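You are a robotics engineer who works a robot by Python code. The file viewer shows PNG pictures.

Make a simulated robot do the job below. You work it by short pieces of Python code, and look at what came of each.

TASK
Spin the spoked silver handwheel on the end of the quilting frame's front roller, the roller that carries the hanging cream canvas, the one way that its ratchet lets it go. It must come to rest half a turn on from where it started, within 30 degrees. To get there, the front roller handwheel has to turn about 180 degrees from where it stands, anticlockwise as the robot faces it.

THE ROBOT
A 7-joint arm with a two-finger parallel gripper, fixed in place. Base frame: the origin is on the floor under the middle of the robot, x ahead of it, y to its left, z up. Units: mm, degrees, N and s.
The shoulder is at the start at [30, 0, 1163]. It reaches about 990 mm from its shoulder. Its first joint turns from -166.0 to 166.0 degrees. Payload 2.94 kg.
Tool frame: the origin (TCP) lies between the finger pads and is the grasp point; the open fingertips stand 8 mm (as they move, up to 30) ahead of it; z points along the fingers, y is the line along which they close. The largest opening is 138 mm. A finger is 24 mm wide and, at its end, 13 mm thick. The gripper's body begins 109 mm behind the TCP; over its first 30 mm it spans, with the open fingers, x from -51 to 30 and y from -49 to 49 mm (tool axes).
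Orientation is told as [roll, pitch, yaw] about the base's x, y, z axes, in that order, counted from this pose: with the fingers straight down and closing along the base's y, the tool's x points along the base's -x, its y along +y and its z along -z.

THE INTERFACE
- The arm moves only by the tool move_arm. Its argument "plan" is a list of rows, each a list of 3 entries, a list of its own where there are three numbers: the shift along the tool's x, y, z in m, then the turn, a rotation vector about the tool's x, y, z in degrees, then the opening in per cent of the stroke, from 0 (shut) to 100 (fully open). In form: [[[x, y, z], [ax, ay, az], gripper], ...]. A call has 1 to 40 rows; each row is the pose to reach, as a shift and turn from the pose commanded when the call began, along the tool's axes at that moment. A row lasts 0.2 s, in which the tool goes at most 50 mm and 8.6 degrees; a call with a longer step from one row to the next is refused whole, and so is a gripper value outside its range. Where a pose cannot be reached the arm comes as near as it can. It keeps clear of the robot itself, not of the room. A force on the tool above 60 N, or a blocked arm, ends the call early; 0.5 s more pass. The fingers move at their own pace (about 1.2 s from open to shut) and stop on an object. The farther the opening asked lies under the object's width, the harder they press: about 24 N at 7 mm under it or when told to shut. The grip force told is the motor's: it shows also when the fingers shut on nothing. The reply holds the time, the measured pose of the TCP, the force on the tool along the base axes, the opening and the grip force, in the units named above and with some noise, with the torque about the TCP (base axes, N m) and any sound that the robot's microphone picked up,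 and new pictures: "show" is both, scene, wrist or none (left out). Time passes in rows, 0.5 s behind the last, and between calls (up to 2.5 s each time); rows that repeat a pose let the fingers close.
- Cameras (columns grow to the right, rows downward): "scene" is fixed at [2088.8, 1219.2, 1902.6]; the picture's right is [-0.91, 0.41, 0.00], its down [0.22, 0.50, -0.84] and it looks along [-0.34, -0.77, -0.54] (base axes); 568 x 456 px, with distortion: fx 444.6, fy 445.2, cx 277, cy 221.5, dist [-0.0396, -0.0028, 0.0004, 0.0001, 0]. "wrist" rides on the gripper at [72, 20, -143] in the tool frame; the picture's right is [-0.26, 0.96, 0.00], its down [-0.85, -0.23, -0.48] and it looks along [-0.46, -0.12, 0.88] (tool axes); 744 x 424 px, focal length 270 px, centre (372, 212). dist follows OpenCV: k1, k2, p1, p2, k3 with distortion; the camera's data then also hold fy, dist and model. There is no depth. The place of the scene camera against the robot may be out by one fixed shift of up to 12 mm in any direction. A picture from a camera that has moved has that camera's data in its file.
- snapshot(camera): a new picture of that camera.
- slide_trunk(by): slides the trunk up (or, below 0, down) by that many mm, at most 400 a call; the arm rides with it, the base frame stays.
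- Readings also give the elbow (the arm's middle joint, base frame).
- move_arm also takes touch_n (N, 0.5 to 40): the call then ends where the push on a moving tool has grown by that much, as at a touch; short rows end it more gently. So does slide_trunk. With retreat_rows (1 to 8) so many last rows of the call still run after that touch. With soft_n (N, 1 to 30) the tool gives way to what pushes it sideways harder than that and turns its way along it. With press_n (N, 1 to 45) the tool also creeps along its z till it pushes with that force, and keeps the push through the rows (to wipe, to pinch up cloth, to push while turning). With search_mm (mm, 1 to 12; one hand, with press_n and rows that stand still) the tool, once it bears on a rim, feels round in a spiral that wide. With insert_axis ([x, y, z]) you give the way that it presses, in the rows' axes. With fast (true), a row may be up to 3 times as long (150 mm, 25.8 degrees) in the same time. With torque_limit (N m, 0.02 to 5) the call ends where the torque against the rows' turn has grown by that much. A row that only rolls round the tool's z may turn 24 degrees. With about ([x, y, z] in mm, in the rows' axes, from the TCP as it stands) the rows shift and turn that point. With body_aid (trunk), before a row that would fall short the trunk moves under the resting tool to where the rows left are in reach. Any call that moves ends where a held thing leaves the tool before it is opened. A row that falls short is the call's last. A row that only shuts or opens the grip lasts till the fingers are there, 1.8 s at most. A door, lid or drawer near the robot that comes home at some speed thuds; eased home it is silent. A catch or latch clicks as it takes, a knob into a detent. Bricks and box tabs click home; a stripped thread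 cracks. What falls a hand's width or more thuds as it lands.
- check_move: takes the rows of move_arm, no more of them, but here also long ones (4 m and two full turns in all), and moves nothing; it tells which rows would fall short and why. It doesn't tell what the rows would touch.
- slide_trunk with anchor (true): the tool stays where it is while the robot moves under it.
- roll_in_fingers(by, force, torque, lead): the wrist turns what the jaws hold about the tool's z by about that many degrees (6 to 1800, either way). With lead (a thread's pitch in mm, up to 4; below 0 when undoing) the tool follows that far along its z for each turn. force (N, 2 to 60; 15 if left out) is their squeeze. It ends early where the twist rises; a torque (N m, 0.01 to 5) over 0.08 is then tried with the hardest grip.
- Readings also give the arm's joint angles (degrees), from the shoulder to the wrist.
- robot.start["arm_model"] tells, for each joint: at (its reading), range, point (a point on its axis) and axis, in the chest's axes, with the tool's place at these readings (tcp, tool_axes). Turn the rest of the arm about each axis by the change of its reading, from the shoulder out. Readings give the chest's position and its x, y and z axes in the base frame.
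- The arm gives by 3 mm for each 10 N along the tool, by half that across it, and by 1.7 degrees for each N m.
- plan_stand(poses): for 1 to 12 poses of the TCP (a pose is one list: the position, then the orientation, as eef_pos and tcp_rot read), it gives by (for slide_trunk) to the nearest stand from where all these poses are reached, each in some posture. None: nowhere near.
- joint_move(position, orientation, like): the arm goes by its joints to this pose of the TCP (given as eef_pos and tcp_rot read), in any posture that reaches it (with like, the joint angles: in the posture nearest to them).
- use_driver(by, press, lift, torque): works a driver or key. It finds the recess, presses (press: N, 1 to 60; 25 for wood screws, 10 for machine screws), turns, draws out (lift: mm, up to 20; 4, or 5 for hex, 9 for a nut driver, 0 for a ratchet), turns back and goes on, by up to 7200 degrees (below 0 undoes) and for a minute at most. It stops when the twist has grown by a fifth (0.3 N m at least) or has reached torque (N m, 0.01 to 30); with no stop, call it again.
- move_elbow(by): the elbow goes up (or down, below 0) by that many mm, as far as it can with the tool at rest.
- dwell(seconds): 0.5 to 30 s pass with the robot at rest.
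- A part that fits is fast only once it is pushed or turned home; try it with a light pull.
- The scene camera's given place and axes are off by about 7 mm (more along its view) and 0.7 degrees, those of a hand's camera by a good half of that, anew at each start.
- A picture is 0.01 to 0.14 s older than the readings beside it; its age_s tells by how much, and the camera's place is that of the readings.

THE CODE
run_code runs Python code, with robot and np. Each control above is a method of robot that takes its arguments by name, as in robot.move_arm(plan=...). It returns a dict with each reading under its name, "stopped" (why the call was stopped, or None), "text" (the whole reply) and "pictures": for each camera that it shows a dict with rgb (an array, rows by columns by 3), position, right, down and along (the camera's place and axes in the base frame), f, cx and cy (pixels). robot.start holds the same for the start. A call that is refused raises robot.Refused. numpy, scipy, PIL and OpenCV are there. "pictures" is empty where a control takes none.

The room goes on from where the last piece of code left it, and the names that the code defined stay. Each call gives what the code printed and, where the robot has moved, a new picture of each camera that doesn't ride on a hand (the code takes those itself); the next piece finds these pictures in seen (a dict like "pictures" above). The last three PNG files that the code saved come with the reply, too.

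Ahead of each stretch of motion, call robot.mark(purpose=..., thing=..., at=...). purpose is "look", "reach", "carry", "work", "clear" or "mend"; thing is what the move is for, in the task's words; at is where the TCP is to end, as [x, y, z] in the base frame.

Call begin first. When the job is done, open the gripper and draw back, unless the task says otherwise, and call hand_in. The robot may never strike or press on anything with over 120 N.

Request:
begin()

```text
The code runs in /workdir/runs/start0.
time_s: 0.0
eef_pos: [509.3, -40.2, 1155.3]
tcp_rot: [0.0, 0.0, 0.0]
ft_force: [0.4, -0.1, -0.5]
wrist_torque: [0.02, 0.01, 0.01]
grip_width: 137.7
grip_force: 0.0
joint angles: [-4.1, 17.0, -11.3, 90.3, 3.4, 73.0, -7.7]
elbow: [169.6, 3.7, 1497.1]
trunk travel left (down, up): [-383.0, 70.0]
chest position: [-1.2, -0.8, 1163.7]
chest axes: [[1.0, -0.0004, 0.0], [0.0004, 1.0, 0.0], [0.0, 0.0, 1.0]]
at 0 s; pictures: scene
```

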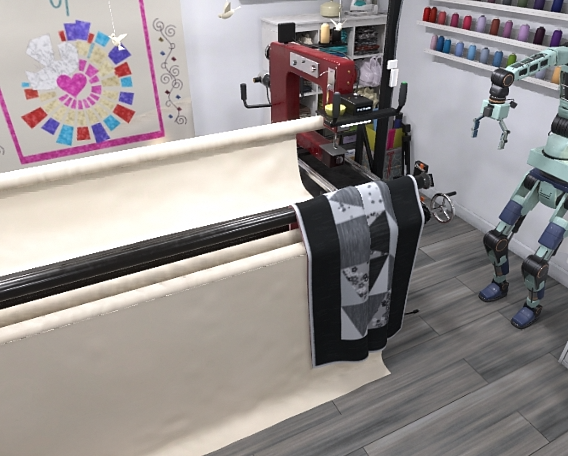

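```python
from PIL import Image
print(robot.start.keys())
print(robot.start['arm_model'])
s=robot.snapshot(camera='scene'); w=robot.snapshot(camera='wrist')
print(s.keys(), s['pictures'].keys())
ps=s['pictures']['scene']; pw=w['pictures']['wrist']
for p in (ps,pw): print({k:v for k,v in p.items() if k!='rgb'})
Image.fromarray(ps['rgb']).crop((380,130,500,250)).resize((960,960),Image.BICUBIC).save('a.png')
Image.fromarray(pw['rgb']).resize((1488,848),Image.BICUBIC).save('b.png')
```

```text
dict_keys(['stopped', 'text', 'time_s', 'eef_pos', 'tcp_rot', 'ft_force', 'wrist_torque', 'grip_width', 'grip_force', 'joint angles', 'elbow', 'trunk travel left (down, up)', 'chest position', 'chest axes', 'pictures', 'arm_model'])
{'at': [-4.13, 17.0, -11.29, 90.34, 3.43, 72.99, -7.66], 'range': [[-164.0, 164.0], [-84.0, 118.0], [-147.0, 147.0], [2.0, 147.0], [-164.0, 164.0], [-115.0, 115.0], [-172.0, 172.0]], 'point': [[30.0, 0.0, -140.0], [30.0, 0.0, 0.0], [61.5, 2.3, 103.3], [167.5, 3.2, 334.5], [283.8, -10.4, 334.3], [509.4, -40.8, 264.7], [509.4, -40.8, 194.7]], 'axis': [[0.0, 0.0, -1.0], [-0.0721, 0.9974, 0.0], [0.2917, 0.0211, 0.9563], [0.1161, 0.9916, -0.0573], [0.9477, -0.1278, -0.2924], [0.1337, 0.991, 0.0], [0.0001, 0.0, -1.0]], 'slides': [False, False, False, False, False, False, False], 'tcp': [509.4, -40.8, -7.3], 'tool_axes': [[-1.0, 0.0003, -0.0001], [0.0003, 1.0, 0.0], [0.0001, 0.0, -1.0]]}
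dict_keys(['stopped', 'text', 'taken', 'pictures']) dict_keys(['scene'])
{'position': array([2088.8, 1219.2, 1902.6]), 'right': array([-0.9116,  0.411 ,  0.    ]), 'down': array([ 0.2235,  0.4958, -0.8392]), 'along': array([-0.3449, -0.7651, -0.5438]), 'f': 444.6, 'cx': 277.0, 'cy': 221.5, 'fy': 445.2, 'dist': array([-0.0396, -0.0028,  0.0004,  0.0001,  0.    ]), 'model': 'radial', 'age_s': 0.082}
{'position': array([ 437.7,  -20.7, 1297.4]), 'right': array([2.631e-01, 9.648e-01, 3.000e-04]), 'down': array([ 0.8484, -0.2314,  0.4762]), 'along': array([ 0.4595, -0.125 , -0.8793]), 'f': 269.6, 'cx': 372.0, 'cy': 212.0, 'age_s': 0.046}
at 0 s; pictures: a.png, b.png
```

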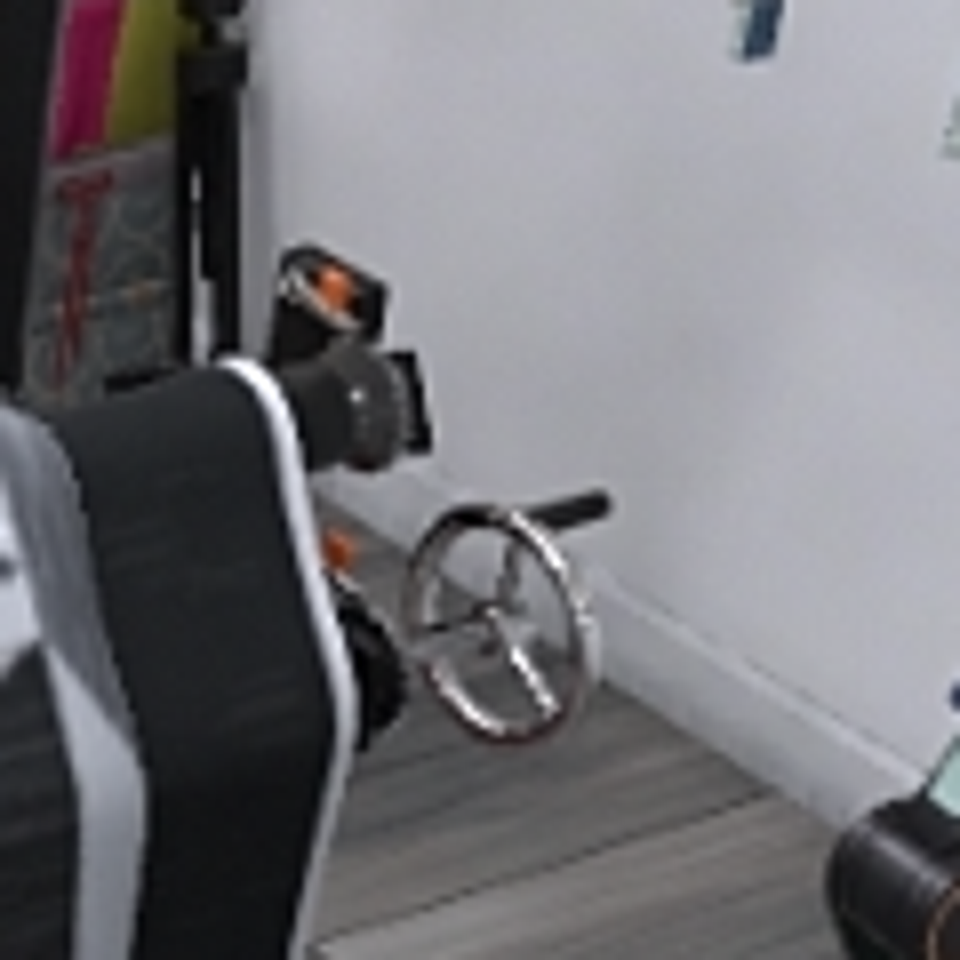

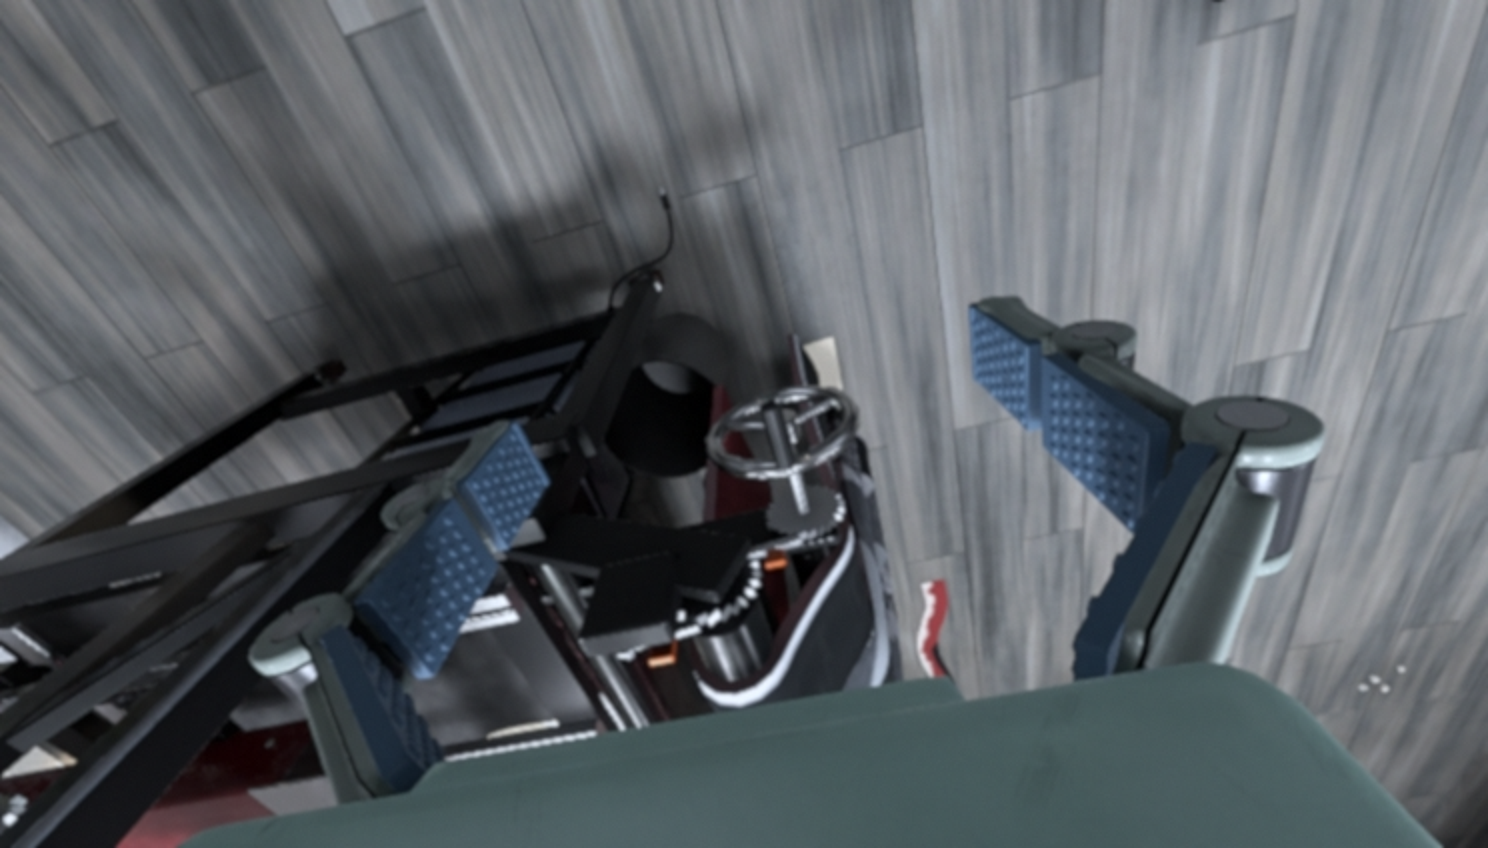

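```python
import cv2
def avg(cam,n=6):
    L=[robot.snapshot(camera=cam)['pictures'][cam] for i in range(n)]
    p=dict(L[0]); p['rgb']=np.mean([l['rgb'] for l in L],0).astype(np.uint8); return p
ps0=avg('scene'); pw0=avg('wrist')
def crop(p,box,k,name,gam=1.0):
    a=(255*(p['rgb']/255.)**gam).astype(np.uint8)
    im=Image.fromarray(a).crop(box); im=im.resize((im.width*k,im.height*k),Image.BICUBIC); im.save(name)
crop(pw0,(330,160,450,300),8,'a.png',0.7)
crop(ps0,(415,180,465,230),20,'b.png',0.8)
def ray(p,u,v):
    if 'dist' in p:
        K=np.array([[p['f'],0,p['cx']],[0,p['fy'],p['cy']],[0,0,1]])
        x,y=cv2.undistortPoints(np.array([[[u,v]]],float),K,np.array(p['dist']))[0,0]
    else: x,y=(u-p['cx'])/p['f'],(v-p['cy'])/p['f']
    d=x*p['right']+y*p['down']+p['along']; return p['position'],d/np.linalg.norm(d)
def proj(p,X):
    d=np.atleast_2d(X)-p['position']; z=d@p['along']; x=d@p['right']/z; y=d@p['down']/z
    if 'dist' in p:
        k1,k2,p1,p2,k3=p['dist']; r=x*x+y*y; s=1+k1*r+k2*r*r
        x,y=x*s+2*p1*x*y+p2*(r+2*x*x), y*s+p1*(r+2*y*y)+2*p2*x*y
    return np.stack([p['cx']+p['f']*x,p['cy']+p.get('fy',p['f'])*y],-1)
def tri(rs):
    A=np.zeros((3,3));b=np.zeros(3)
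    for o,d in rs:
        M=np.eye(3)-np.outer(d,d);A+=M;b+=M@o
    X=np.linalg.solve(A,b)
    return X,[float(np.linalg.norm(np.cross(X-o,d))) for o,d in rs]
print(tri([ray(ps0,442,207.5),ray(pw0,391.5,216)]))
```

```text
(array([687.03444531, -50.84106205, 855.16908545]), [0.48656271661831585, 0.48656271661830247])
at 0 s; pictures: a.png, b.png
```

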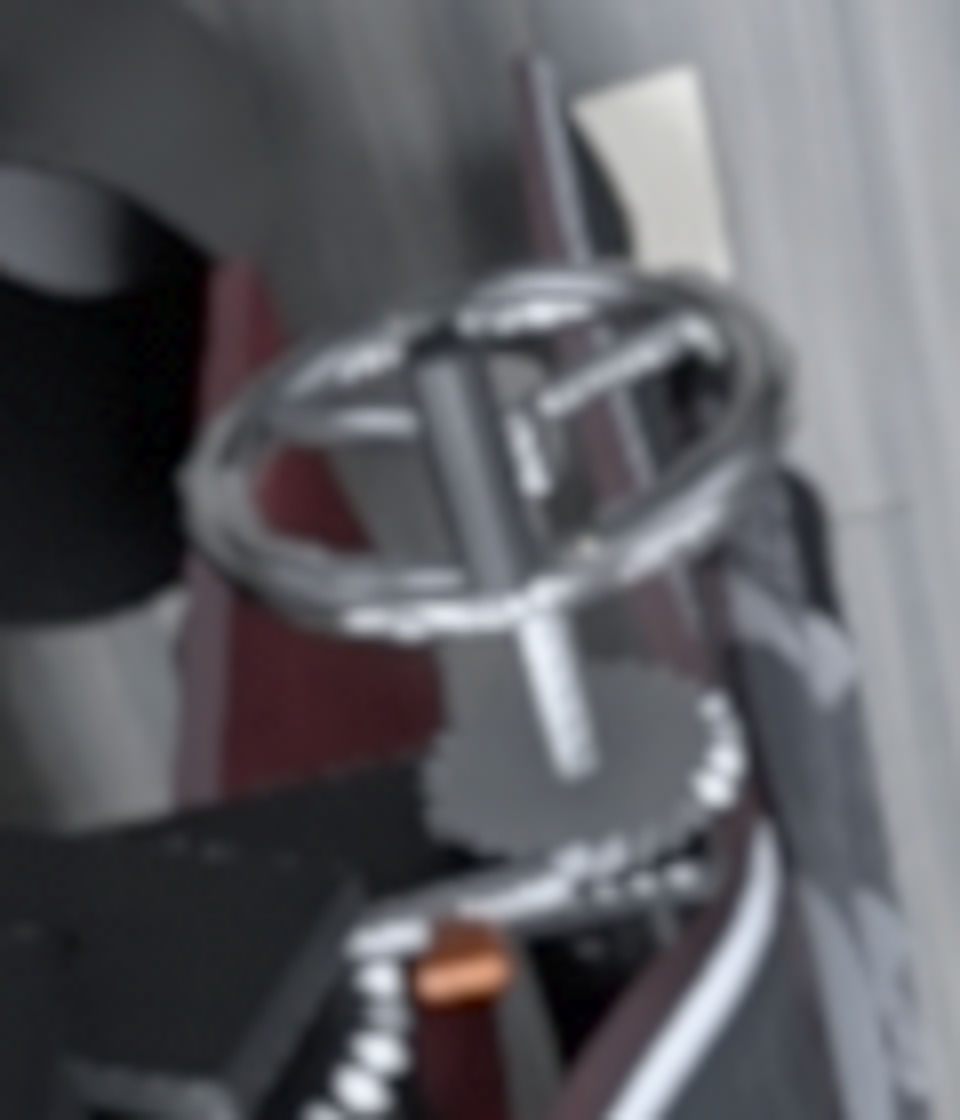

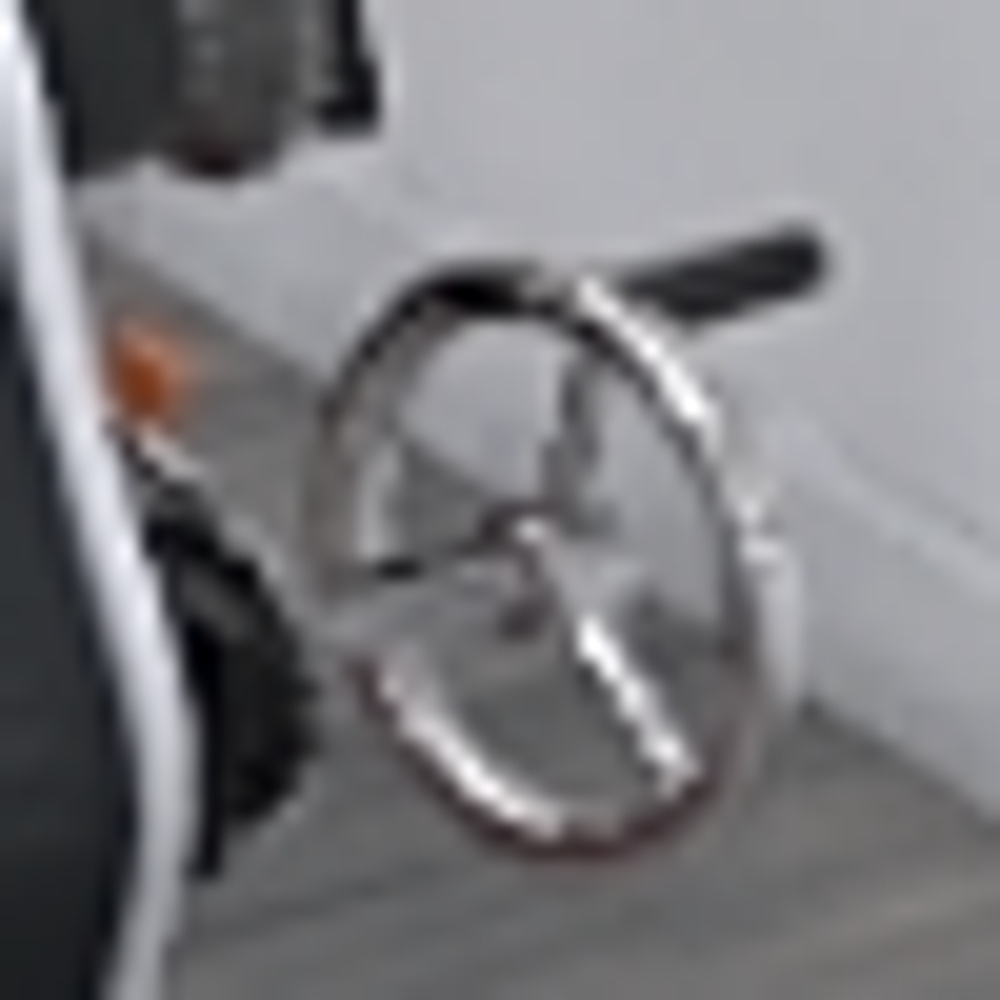

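```python
from scipy.optimize import least_squares
from scipy.spatial.transform import Rotation as Rot
W=lambda X,Y:(330+X/8,160+Y/8); S=lambda X,Y:(415+X/20,180+Y/20)
rw=np.array([W(*a) for a in [(215,490),(260,420),(330,365),(420,325),(540,290),(640,285),(720,310),(765,380),(735,465),(660,530),(560,590),(440,610),(330,600),(250,560)]])
rs=np.array([S(*a) for a in [(480,285),(390,340),(335,440),(335,560),(380,680),(460,780),(570,835),(680,810),(750,720),(765,600),(730,480),(670,380),(580,305)]])
th=np.linspace(0,2*np.pi,1441)
def circ(c,r,yaw,pit=0):
    R=Rot.from_euler('zy',[yaw,pit]).as_matrix()
    return c+r*(np.outer(np.cos(th),R[:,2])+np.outer(np.sin(th),R[:,1]))
def res(q):
    C=circ(q[:3],q[3],q[4]); o=[]
    for p,pts in((pw0,rw),(ps0,rs)):
        u=proj(p,C); o+=list(np.min(np.linalg.norm(u[None]-pts[:,None],axis=2),1))
    return o
f=least_squares(res,[687,-51,855,65,0],x_scale=[1,1,1,1,.02],diff_step=1e-3); print(f.x,np.degrees(f.x[4]),np.round(f.fun,1))
print('tip',tri([ray(pw0,*W(440,345)),ray(ps0,*S(815,258))]))
print('base',tri([ray(pw0,*W(505,595)),ray(ps0,*S(590,312))]))
print('orange',tri([ray(pw0,*W(462,970)),ray(ps0,*S(145,375))]))
# shaft direction
for P in [(575,770),(540,610)]:
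    o,d=ray(pw0,*W(*P)); print(o+d*(855-o[2])/d[2])
for P in [(440,345),(505,595)]:
    o,d=ray(pw0,*W(*P)); print(o+d*(918-o[2])/d[2])
# roller direction in scene
for P in [(0,291),(293,214)]:
    o,d=ray(ps0,*P); print(o+d*(990-o[2])/d[2])
for P in [(0,336),(303,248)]:
    o,d=ray(ps0,*P); print(o+d*(870-o[2])/d[2])
Image.fromarray(ps0['rgb']).resize((1704,1368),Image.BICUBIC).save('a.png')
```

```text
[ 6.84911973e+02 -5.09793944e+01  8.50882829e+02  6.74576456e+01
  1.91111006e-02] 1.0949854064729478 [0.3 0.1 0.3 0.1 0.8 1.1 0.5 1.  0.2 0.3 1.9 1.  0.1 1.2 0.4 0.4 0.2 0.2
 0.1 0.4 0.7 0.6 0.1 0.  0.3 0.4 0.5]
tip (array([624.99360222, -49.87163269, 918.84329749]), [0.958086478177376, 0.9580864781773484])
base (array([687.33042681, -52.13821531, 917.10241269]), [0.44285894672043513, 0.4428589467204898])
orange (array([789.39926887, -83.80948141, 910.59662858]), [2.7243239276683897, 2.7243239276683724])
[784.45125533 -51.66299644 855.        ]
[734.25791792 -49.5566503  855.        ]
[626.0337456  -50.73970254 918.        ]
[686.42731672 -51.69607683 918.        ]
[2450.93975063  -57.44415877  990.        ]
[1431.52494261  -87.96529875  990.        ]
[2484.7066816     7.33314043  870.        ]
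[1419.40045015  -18.23314494  870.        ]
at 0 s; pictures: a.png
```

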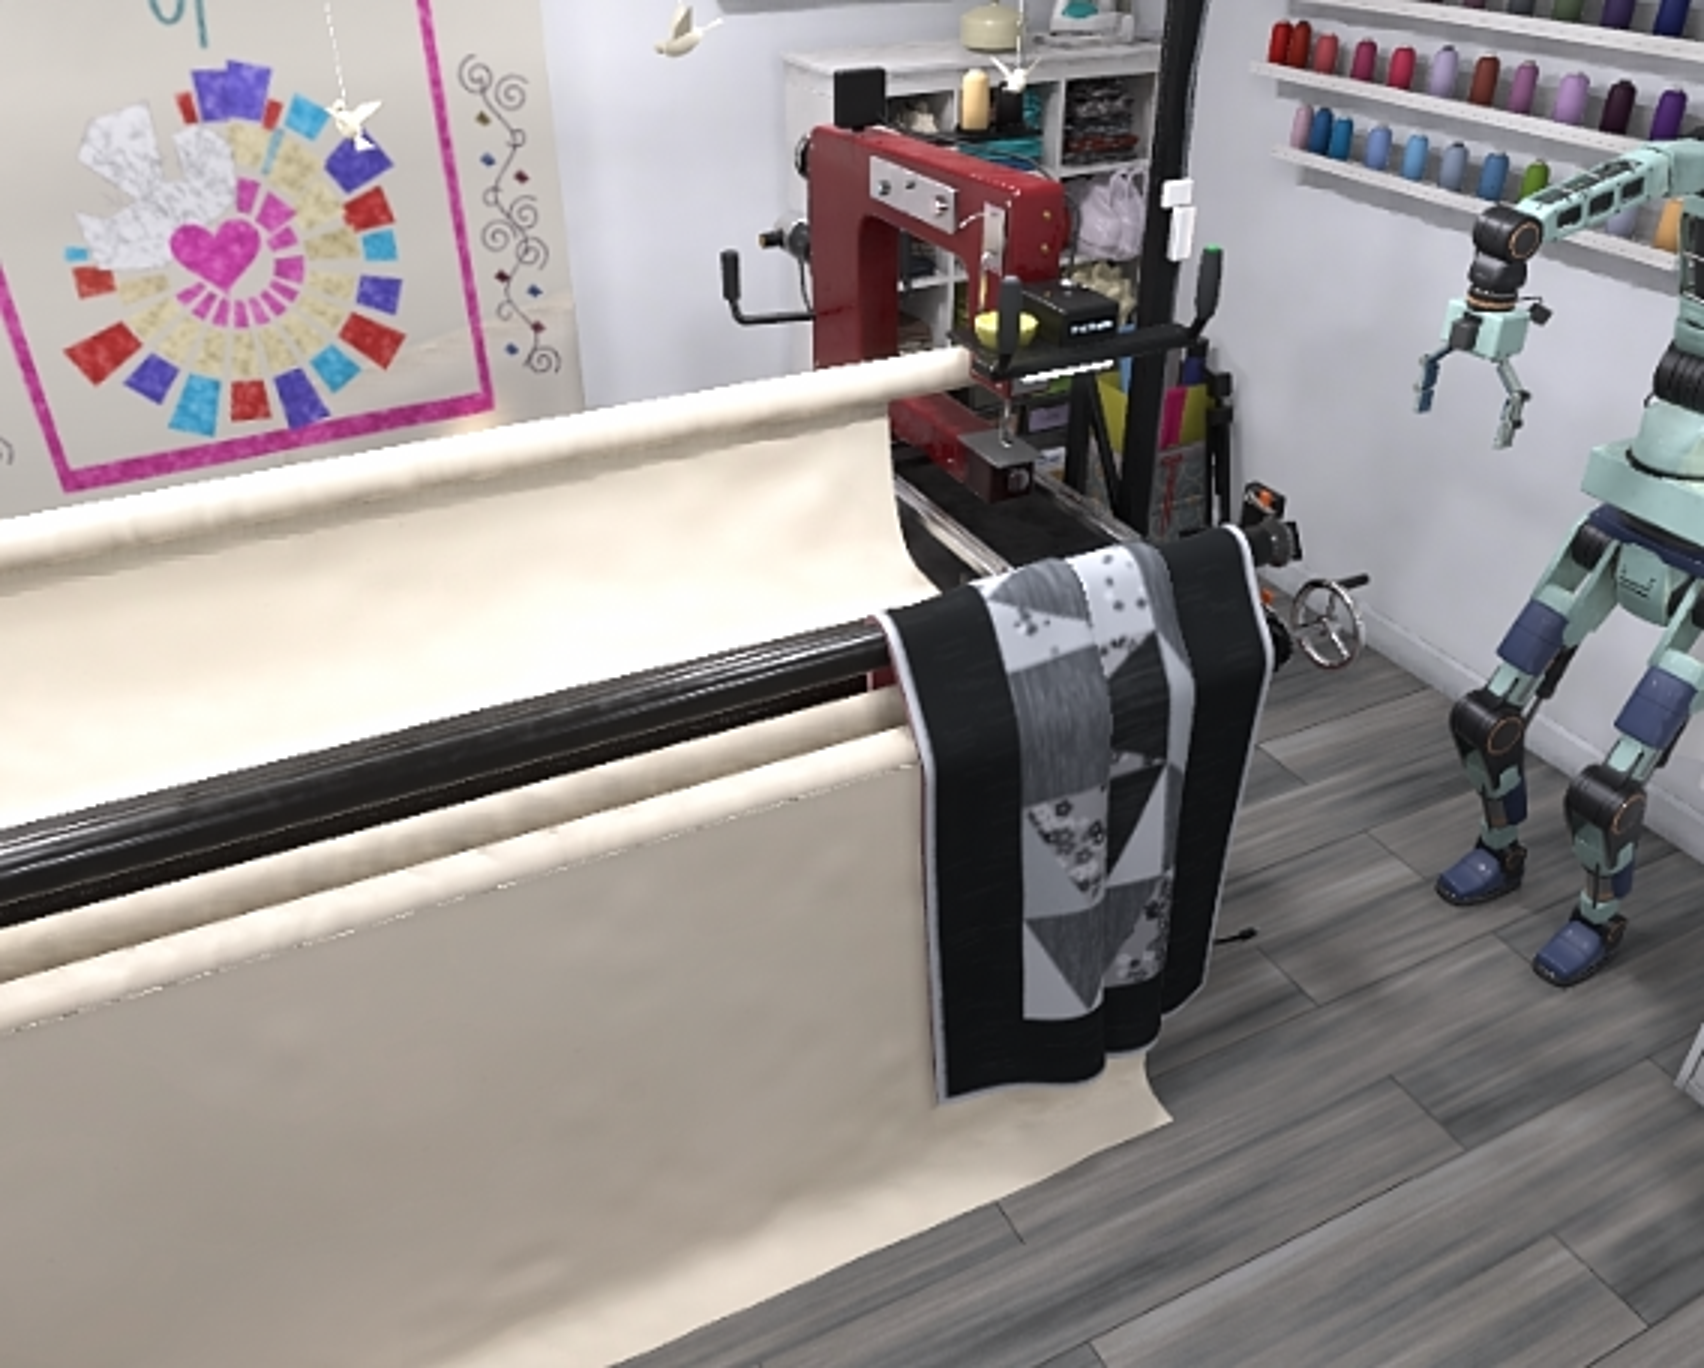

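```python
from scipy.spatial.transform import Slerp
R0=np.diag([-1.,1,-1])
def Rof(rpy): return Rot.from_euler('xyz',rpy,degrees=True).as_matrix()@R0
def rx(a): return Rot.from_euler('x',a,degrees=True).as_matrix()
def rows(p0,Ra,poses):
    return [[(Ra.T@(np.array(p)-p0)/1000).tolist(),np.degrees(Rot.from_matrix(Ra.T@R).as_rotvec()).tolist(),float(g)] for p,R,g in poses]
p0=np.array(robot.start['eef_pos']); Ra=Rof(robot.start['tcp_rot'])
Rf=Rof([0,-90,0])
C=np.array([645,-51,851.]); rad=66
def approach(roll,pre,n=20):
    Rg=rx(roll)@Rf
    sl=Slerp([0,1],Rot.from_matrix([Ra,Rg])); out=[]
    for i in range(1,n+1):
        t=i/n; s=t*t*(3-2*t)
        out.append((p0+(pre-p0)*s,sl(s).as_matrix(),100-55*s))
    return out
pre=np.array([570,-51,917.])
for roll in (20,30,45,60):
    P=approach(roll,pre); Rg=P[-1][1]
    P.append((C+[0,0,rad],Rg,45))
    for a in np.arange(10,181,10): P.append((C+rx(-a)@[0,0,rad],rx(-a)@Rg,45))
    r=robot.check_move(plan=rows(p0,Ra,P)); print(roll,r)
```

```text
20 {'stopped': None, 'text': 'every row is in reach', 'every row is in reach': '', 'pictures': {}}
30 {'stopped': None, 'text': 'would fall short: row 23, 24, 25, 26, 27, 28, 29, 30, 31, 32, 33, 34, 35, 36, 37, 38, 39 (row 23: joint 5, 7 at its end (1 is at the shoulder); short by 13.0 mm and 11.0 degrees; another posture of the arm reaches the last pose; with body_aid the robot looks for a place from which the rows are in reach)', 'would fall short': 'row 23, 24, 25, 26, 27, 28, 29, 30, 31, 32, 33, 34, 35, 36, 37, 38, 39 (row 23: joint 5, 7 at its end (1 is at the shoulder); short by 13.0 mm and 11.0 degrees; another posture of the arm reaches the last pose; with body_aid the robot looks for a place from which the rows are in reach)', 'pictures': {}}
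45 {'stopped': None, 'text': 'would fall short: row 24, 25, 26, 27, 28, 29, 30, 31, 32, 33, 34, 35, 36, 37, 38, 39 (row 24: joint 5, 7 at its end (1 is at the shoulder); short by 10.0 mm and 9.0 degrees; another posture of the arm reaches the last pose; with body_aid the robot looks for a place from which the rows are in reach)', 'would fall short': 'row 24, 25, 26, 27, 28, 29, 30, 31, 32, 33, 34, 35, 36, 37, 38, 39 (row 24: joint 5, 7 at its end (1 is at the shoulder); short by 10.0 mm and 9.0 degrees; another posture of the arm reaches the last pose; with body_aid the robot looks for a place from which the rows are in reach)', 'pictures': {}}
60 {'stopped': None, 'text': 'would fall short: row 25, 26, 27, 28, 29, 30, 31, 32, 33, 34, 35, 36, 37, 38, 39 (row 25: joint 5, 7 at its end (1 is at the shoulder); short by 7.0 mm and 5.0 degrees; another posture of the arm reaches the last pose; with body_aid the robot looks for a place from which the rows are in reach)', 'would fall short': 'row 25, 26, 27, 28, 29, 30, 31, 32, 33, 34, 35, 36, 37, 38, 39 (row 25: joint 5, 7 at its end (1 is at the shoulder); short by 7.0 mm and 5.0 degrees; another posture of the arm reaches the last pose; with body_aid the robot looks for a place from which the rows are in reach)', 'pictures': {}}
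at 0 s; pictures: scene
```

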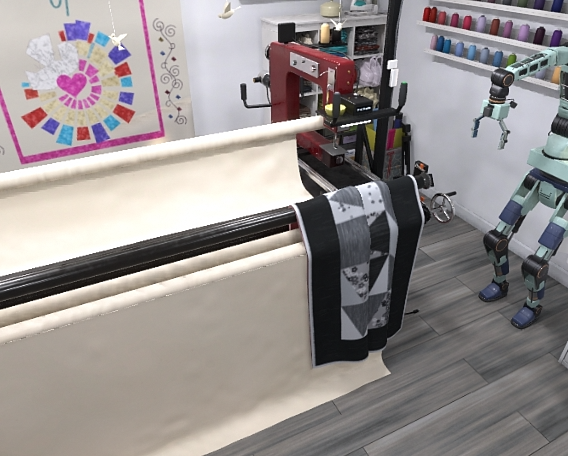

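```python
am=robot.start['arm_model']; q0=np.array(am['at']); chest=np.array(robot.start['chest position'])
def fk(q,ch=chest):
    R=np.eye(3);t=np.zeros(3); pts=[]
    for i in range(7):
        a=np.array(am['axis'][i]);a=a/np.linalg.norm(a);p=np.array(am['point'][i])
        pts.append(R@p+t+ch)
        Ri=Rot.from_rotvec(a*np.radians(q[i]-q0[i])).as_matrix()
        t=t+R@(p-Ri@p);R=R@Ri
    return R@np.array(am['tcp'])+t+ch,R@np.array(am['tool_axes']).T,pts
def ik(p,R,qn,w=np.ones(7)):
    def r(q):
        P,Q,_=fk(q); return np.r_[P-p,5*np.degrees(Rot.from_matrix(Q@R.T).as_rotvec()),0.05*w*(q-qn)]
    return least_squares(r,qn).x
np.set_printoptions(precision=1,suppress=True,linewidth=150)
for roll in (20,30):
    q=q0.copy(); print(roll)
    for p,R,g in approach(roll,pre):
        q=ik(p,R,q); print(q,p)
    Rg=R
    for a in np.arange(0,181,15):
        q=ik(C+rx(-a)@[0,0,rad],rx(-a)@Rg,q)
        if a%45==0: print(a,q)
qe=ik(pre,rx(30)@Rf,np.array([5,40,-5,130,0,-80,30.])); print(qe)
for t in np.linspace(0,1,11): print(fk(q0+(qe-q0)*t)[0])
```

```text
20
[ -4.2  16.8 -11.2  91.    3.6  71.8  -7.5] [ 509.7  -40.3 1153.6]
[ -4.1  15.9 -11.3  93.2   4.   68.8  -7.6] [ 511.   -40.5 1148.6]
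[ -3.9  14.4 -11.3  96.7   4.8  64.   -7.9] [ 513.   -40.9 1140.8]
[ -3.6  12.7 -11.3 101.2   6.1  57.5  -8.5] [ 515.6  -41.3 1130.5]
[ -3.   10.9 -11.2 106.4   8.   49.6  -9.7] [ 518.8  -41.9 1118.1]
[ -2.1   9.3 -10.9 112.3  11.2  40.3 -12.2] [ 522.4  -42.5 1103.8]
[ -0.3   8.3  -9.7 118.5  17.2  29.9 -17.7] [ 526.4  -43.2 1088.2]
[  4.8   8.1  -5.2 124.7  30.5  19.  -30.6] [ 530.7  -44.  1071.4]
[ 18.5   9.6   8.5 130.4  71.2   9.6 -71.5] [ 535.1  -44.8 1054. ]
[  -0.9   12.9  -13.3  135.5  129.    19.1 -127.2] [ 539.6  -45.6 1036.2]
[  -5.4   18.7  -18.9  139.5  146.9   33.6 -143. ] [ 544.2  -46.4 1018.3]
[  -5.8   26.2  -19.6  141.9  155.3   49.  -148.8] [ 548.6  -47.2 1000.9]
[  -4.8   34.7  -18.3  142.6  161.    63.8 -151.4] [552.9 -48.  984.1]
[  -3.5   43.2  -16.2  141.7  165.4   76.8 -152.7] [556.9 -48.7 968.5]
[  -2.2   51.   -13.8  139.6  168.9   87.5 -153.3] [560.5 -49.3 954.2]
[  -1.    57.5  -11.8  136.7  171.7   95.6 -153.6] [563.7 -49.9 941.8]
[  -0.1   62.7  -10.1  133.8  173.7  101.6 -153.7] [566.3 -50.3 931.5]
[   0.5   66.5   -8.9  131.2  175.   105.6 -153.8] [568.3 -50.7 923.7]
[   0.9   68.8   -8.2  129.4  175.7  107.9 -153.8] [569.6 -50.9 918.7]
[   1.1   69.6   -7.9  128.8  176.   108.7 -153.9] [570. -51. 917.]
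0 [   0.6   68.2   -7.4  117.6  176.6   96.  -153.4]
45 [ -15.9   73.   -15.5  115.9  190.9   95.3 -188.9]
90 [ -28.5   83.9  -23.6  109.6  203.6   91.8 -223.4]
135 [ -36.2   97.   -32.6  102.5  213.5   86.8 -257.3]
180 [ -40.5  109.1  -42.7   98.8  220.7   81.6 -290. ]
30
[ -4.2  16.9 -11.2  91.    3.7  71.9  -7.5] [ 509.7  -40.3 1153.6]
[ -4.   15.9 -11.3  93.2   4.3  68.9  -7.6] [ 511.   -40.5 1148.6]
[ -3.7  14.5 -11.3  96.6   5.4  64.2  -7.9] [ 513.   -40.9 1140.8]
[ -3.2  12.8 -11.3 101.    7.   57.8  -8.6] [ 515.6  -41.3 1130.5]
[ -2.4  11.1 -11.3 106.2   9.6  50.1 -10. ] [ 518.8  -41.9 1118.1]
[ -1.2   9.5 -10.9 112.   13.6  41.  -13. ] [ 522.4  -42.5 1103.8]
[  0.9   8.6  -9.6 118.1  20.9  31.1 -19.3] [ 526.4  -43.2 1088.2]
[  6.2   8.5  -5.2 124.2  36.   20.9 -33.5] [ 530.7  -44.  1071.4]
[ 14.7   9.9   2.8 130.   74.3  13.5 -71.3] [ 535.1  -44.8 1054. ]
[   2.9   13.3  -11.   135.1  122.6   21.  -117.5] [ 539.6  -45.6 1036.2]
[  -1.4   18.9  -16.4  139.   142.    34.6 -134.6] [ 544.2  -46.4 1018.3]
[  -1.9   26.2  -17.2  141.5  151.6   49.6 -141.4] [ 548.6  -47.2 1000.9]
[  -1.    34.6  -16.   142.2  157.9   64.  -144.5] [552.9 -48.  984.1]
[   0.2   43.   -13.8  141.4  162.6   76.8 -146. ] [556.9 -48.7 968.5]
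[   1.4   50.7  -11.4  139.3  166.3   87.3 -146.8] [560.5 -49.3 954.2]
[   2.5   57.2   -9.2  136.6  169.1   95.4 -147.1] [563.7 -49.9 941.8]
[   3.3   62.4   -7.5  133.7  171.1  101.3 -147.2] [566.3 -50.3 931.5]
[   3.9   66.1   -6.2  131.2  172.4  105.3 -147.3] [568.3 -50.7 923.7]
[   4.3   68.5   -5.4  129.4  173.2  107.6 -147.3] [569.6 -50.9 918.7]
[   4.4   69.3   -5.1  128.8  173.4  108.4 -147.3] [570. -51. 917.]
0 [   3.8   67.8   -4.3  117.6  174.5   95.7 -146.5]
45 [ -12.7   72.3  -12.5  115.9  188.7   95.8 -182. ]
90 [ -25.7   82.7  -21.   109.6  201.3   93.  -216.4]
135 [ -33.7   95.5  -30.4  102.5  211.3   88.4 -249.8]
180 [ -38.3  107.3  -41.    98.8  218.7   83.4 -282.2]
[   5.7   69.2   -4.1  128.8   -7.5 -108.2   31.5]
[ 508.2  -41.6 1156.4]
[ 564.   -58.9 1093. ]
[ 609.2  -74.3 1036.8]
[643.5 -85.8 988.7]
[666.5 -92.3 949.4]
[677.9 -93.2 919.3]
[677.7 -89.  898.9]
[666.2 -80.9 888.5]
[643.8 -70.5 888.2]
[611.4 -59.9 898. ]
[570. -51. 917.]
at 0 s; pictures: none, as the robot has not moved
```

```python
def rz(a): return Rot.from_euler('z',a,degrees=True).as_matrix()
def approach2(roll,pre,bump,n=18):
    out=[]
    for i in range(1,n+1):
        t=i/n; s=t*t*(3-2*t)
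        R=Rof([0,-90*s,0])@rx(bump*np.sin(np.pi*s))@rz(roll*s)
        out.append((p0+(pre-p0)*s,R,100-60*s))
    return out
pre=np.array([585,-51,917.])
for bump in (-4,0,2,4,6,8,10,12,16):
    P=approach2(30,pre,bump,20); Rg=P[-1][1]
    P.append((C+[0,0,rad],Rg,45))
    A=P+[(C+rx(-a)@[0,0,rad],rx(-a)@Rg,45) for a in np.arange(15,196,15)]
    B=P+[(C+[0,0,rad],rx(a)@Rg,45) for a in np.arange(15,121,15)]
    print(bump,robot.check_move(plan=rows(p0,Ra,A))['text'][:130],'|',robot.check_move(plan=rows(p0,Ra,B))['text'][:130])
    q=q0.copy()
    for p,R,g in P: q=ik(p,R,q)
    print('   ',q)
```

```text
-4 every row is in reach | every row is in reach
    [   1.6   68.    -6.5  117.6  176.    95.9 -144.4]
0 every row is in reach | every row is in reach
    [ 38.1  75.1  28.6 117.6 -26.4 -86.1   0.8]
2 every row is in reach | every row is in reach
    [ 24.3  69.7  15.4 117.6 -18.2 -91.7  14.2]
4 every row is in reach | every row is in reach
    [  9.9  67.7   1.6 117.6  -9.4 -95.   27.7]
6 every row is in reach | every row is in reach
    [ -2.8  68.7 -10.7 117.6  -1.1 -96.1  39.9]
8 every row is in reach | every row is in reach
    [-12.9  71.3 -20.4 117.6   5.8 -95.7  50. ]
10 every row is in reach | every row is in reach
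    [-20.6  74.6 -27.8 117.6  11.3 -94.5  58.2]
12 every row is in reach | every row is in reach
    [-26.8  78.2 -33.7 117.6  15.9 -92.8  65.2]
16 every row is in reach | every row is in reach
    [-37.   86.3 -43.3 117.6  23.7 -88.3  77.7]
at 0 s; pictures: scene
```

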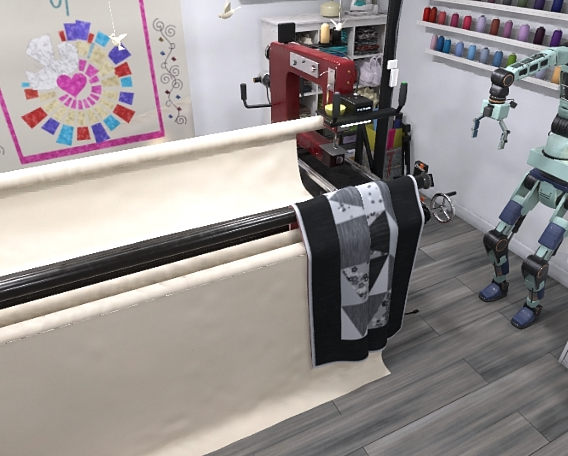

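```python
pre=np.array([572,-51,917.])
P=approach2(30,pre,5,19)
robot.mark(purpose='reach',thing='front roller handwheel handle',at=pre.tolist())
r=robot.move_arm(plan=rows(p0,Ra,P)); print(r['text'])
cmd=(P[-1][0],P[-1][1])
pw1=avg('wrist'); ps1=avg('scene')
crop(pw1,(0,0,744,424),2,'a.png',0.8); crop(ps1,(400,130,540,250),8,'b.png',0.8)
```

```text
time_s: 4.2
eef_pos: [570.8, -52.3, 919.7]
tcp_rot: [90.0, -59.8, -89.9]
ft_force: [0.0, -0.2, 0.8]
wrist_torque: [0.06, 0.01, -0.01]
grip_width: 54.4
grip_force: 0.0
joint angles: [3.1, 68.9, -6.6, 129.1, -5.8, -108.3, 34.4]
elbow: [376.8, -28.0, 1261.5]
joints allow a turn about the tool's z of: [220.0, -250.0]
trunk travel left (down, up): [-383.0, 70.0]
chest position: [-1.2, -0.7, 1163.4]
chest axes: [[1.0, 0.0, 0.0], [0.0, 1.0, -0.0001], [0.0, 0.0001, 1.0]]
at 4 s; pictures: scene, a.png, b.png
```

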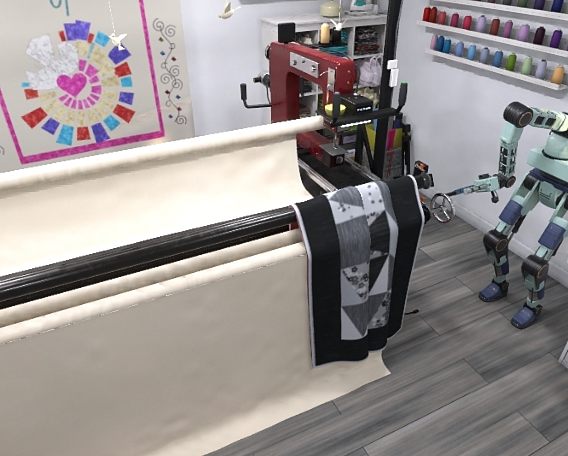

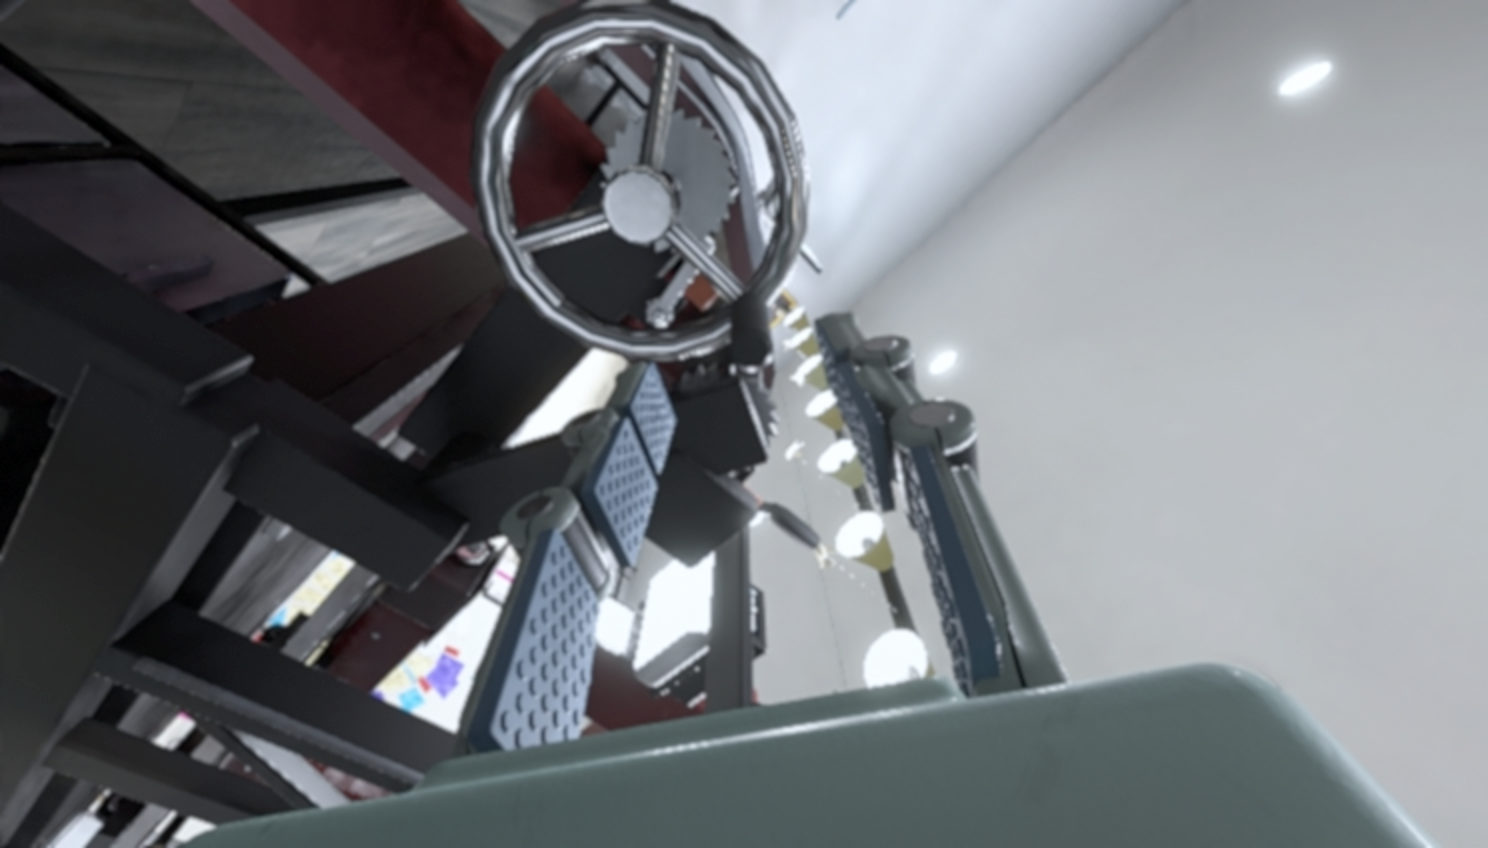

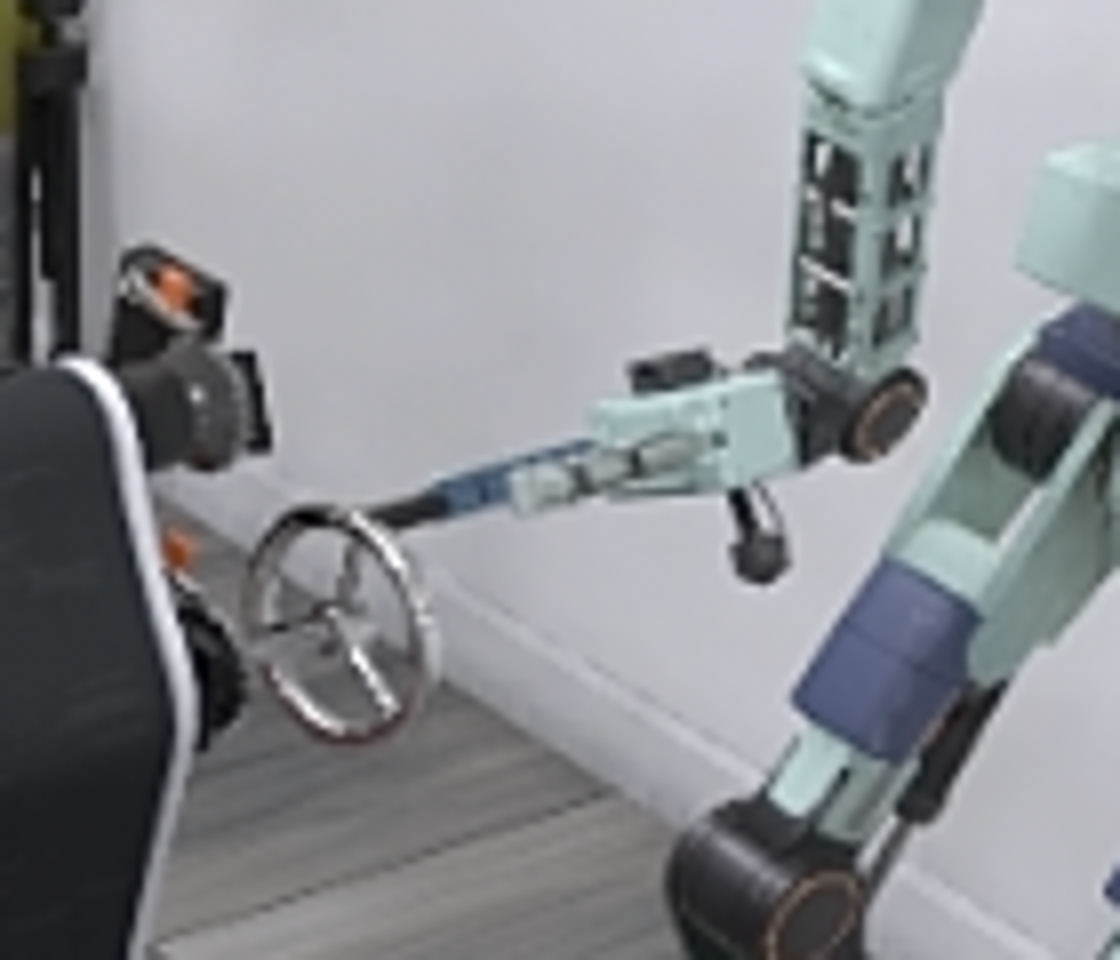

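```python
crop(pw1,(225,0,425,200),6,'a.png',0.55)
def rect(p,x,c=(-51,851),h=100,k=5):
    # view as the robot faces it: left=+y, up=+z
    g=(np.arange(2*h*k)+.5)/k-h
    Y,Z=np.meshgrid(c[0]-g,c[1]-g)
    u=proj(p,np.stack([np.full(Y.size,x),Y.ravel(),Z.ravel()],1)).reshape(*Y.shape,2).astype(np.float32)-.5
    a=(255*(p['rgb']/255.)**.6).astype(np.uint8)
    return cv2.remap(a,u[...,0],u[...,1],cv2.INTER_CUBIC)
Image.fromarray(rect(pw1,685)).save('b.png')
print({k:v for k,v in pw1.items() if k!='rgb'})
```

```text
{'position': array([427.8,   2.5, 865. ]), 'right': array([0. , 0.7, 0.7]), 'down': array([-0.5, -0.6,  0.6]), 'along': array([ 0.9, -0.3,  0.3]), 'f': 269.6, 'cx': 372.0, 'cy': 212.0, 'age_s': 0.045}
at 4 s; pictures: a.png, b.png
```

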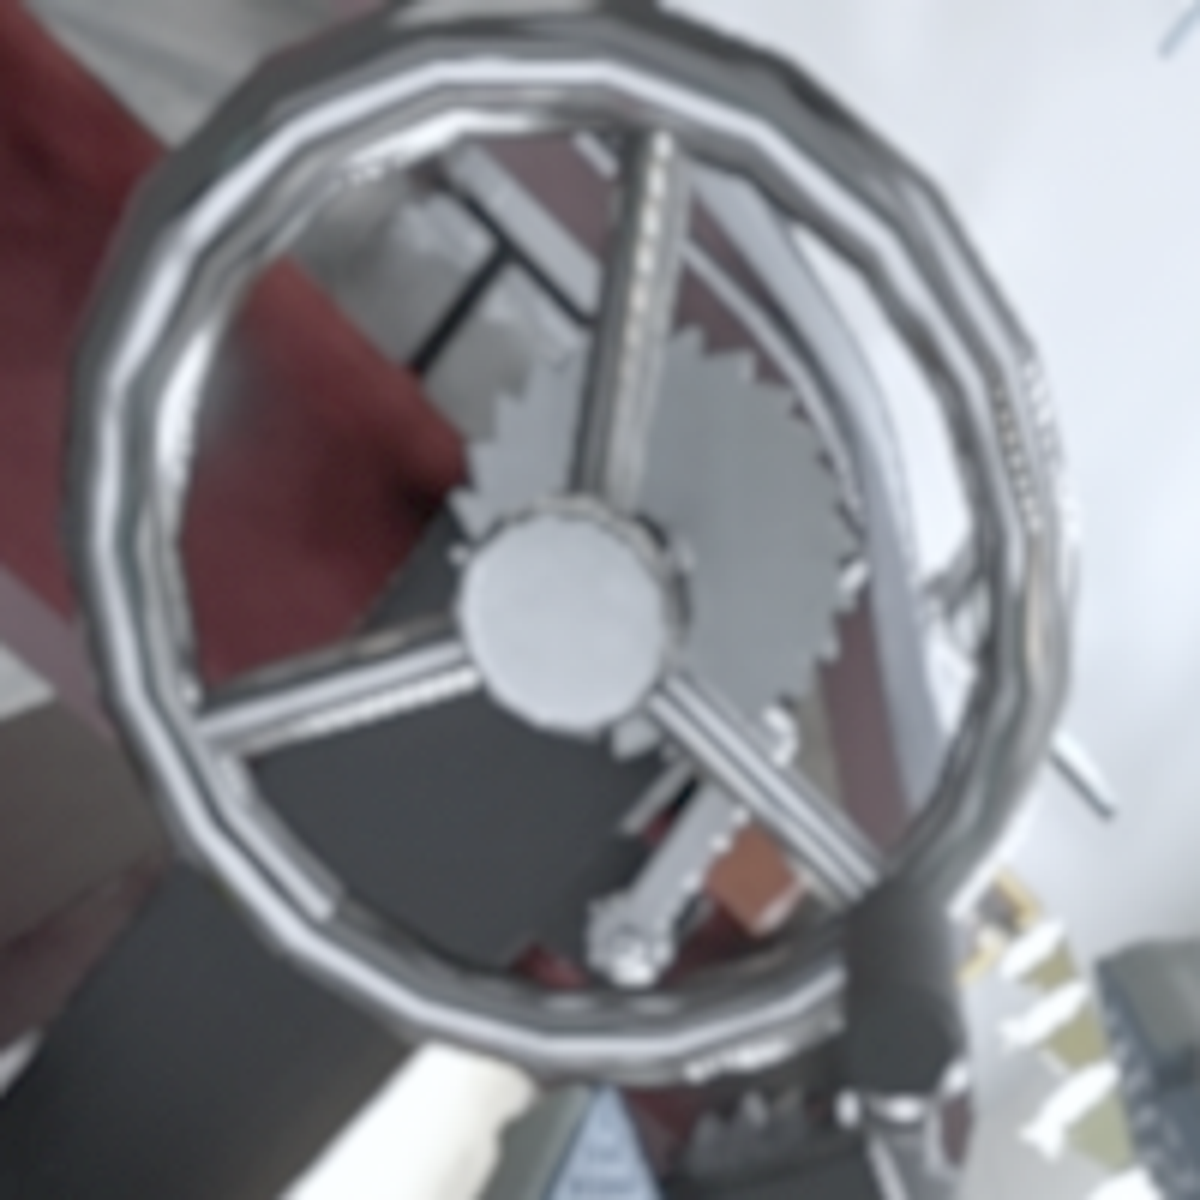

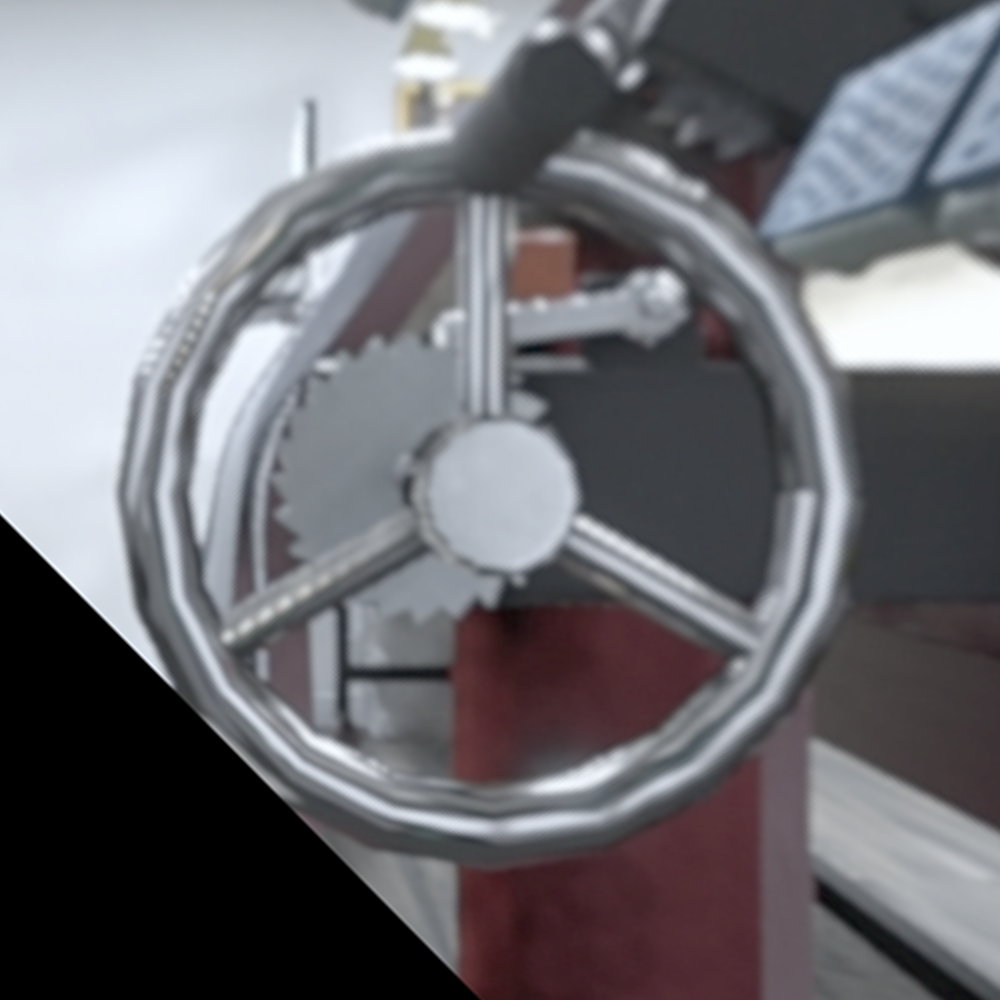

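```python
W1=lambda X,Y:(225+X/6,Y/6)
r1=np.array([W1(*a) for a in [(125,400),(190,220),(310,110),(460,60),(620,65),(770,120),(900,235),(985,385),(1030,550),(1020,700),(965,835),(830,975),(690,1030),(550,1030),(410,990),(290,905),(185,780),(125,590)]])
def res(q):
    Cc=circ(q[:3],q[3],q[4]); o=[]
    for p,pts,w in((pw0,rw,1),(ps0,rs,.7),(pw1,r1,1)):
        u=proj(p,Cc); o+=list(w*np.min(np.linalg.norm(u[None]-pts[:,None],axis=2),1))
    return o
f=least_squares(res,[685,-49,852,66,0.01],x_scale=[1,1,1,1,.02],diff_step=1e-3); print(f.x,np.degrees(f.x[4]),np.round(f.fun,1))
print('tip',tri([ray(pw0,*W(440,345)),ray(pw1,*W1(900,1050))]))
for x in (780,790):
    o,d=ray(pw1,*W1(655,545)); print(o+d*(x-o[0])/d[0])
```

```text
[684.6 -49.2 851.9  67.    0. ] 1.7150104734266445 [1.4 1.  0.9 0.4 0.8 0.8 0.1 1.7 0.6 0.1 1.8 1.1 0.1 0.5 0.2 0.1 0.4 0.4 0.1 0.1 0.3 0.6 0.4 0.3 0.5 0.5 0.4 0.7 0.9 0.3 0.7 0.7 0.5 0.4 0.2 0.7 0.6
 0.1 0.4 0.5 0.9 0.1 0.2 0.6 0.9]
tip (array([626. , -49.6, 918.7]), [1.1465603688099923, 1.1465603688099792])
[780.  -47.1 850.5]
[790.  -48.5 850.1]
at 4 s; pictures: none, as the robot has not moved
```

```python
G=np.array([637,-49.5,918.3]); Rg=cmd[1]
P=[]
for i in range(1,6):
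    t=i/5; s=t*t*(3-2*t); P.append((cmd[0]+(G-cmd[0])*s,Rg,40-14*s))
P+= [(G,Rg,0),(G,Rg,0)]
robot.mark(purpose='reach',thing='front roller handwheel handle',at=G.tolist())
r=robot.move_arm(plan=rows(*cmd,P)); print(r['text'])
cmd=(G,Rg)
pw2=avg('wrist',3); ps2=avg('scene',3)
crop(pw2,(0,0,744,424),2,'a.png',0.7); crop(ps2,(400,130,540,250),8,'b.png',0.8)
C=np.array([637,-49.6,852.]); v=G-C
A=[(C+rx(-a)@v,rx(-a)@Rg,0) for a in np.arange(6,187,6)]
print(robot.check_move(plan=rows(*cmd,A))['text'])
```

```text
time_s: 6.3
eef_pos: [638.3, -48.0, 918.6]
tcp_rot: [90.9, -59.9, -90.4]
ft_force: [-0.2, 2.1, 2.1]
mean force: [1.07, 2.8, 1.7]
wrist_torque: [0.04, -0.1, 0.03]
grip_width: 17.7
grip_force: 24.0
joint angles: [2.7, 67.8, -5.5, 119.0, -5.1, -97.6, 34.6]
elbow: [375.5, -15.8, 1266.9]
joints allow a turn about the tool's z of: [220.0, -280.0]
trunk travel left (down, up): [-383.0, 70.0]
chest position: [-1.3, -0.5, 1163.4]
chest axes: [[1.0, 0.0, 0.0002], [0.0, 1.0, -0.0003], [-0.0002, 0.0003, 1.0]]
every row is in reach
at 6 s; pictures: scene, a.png, b.png
```

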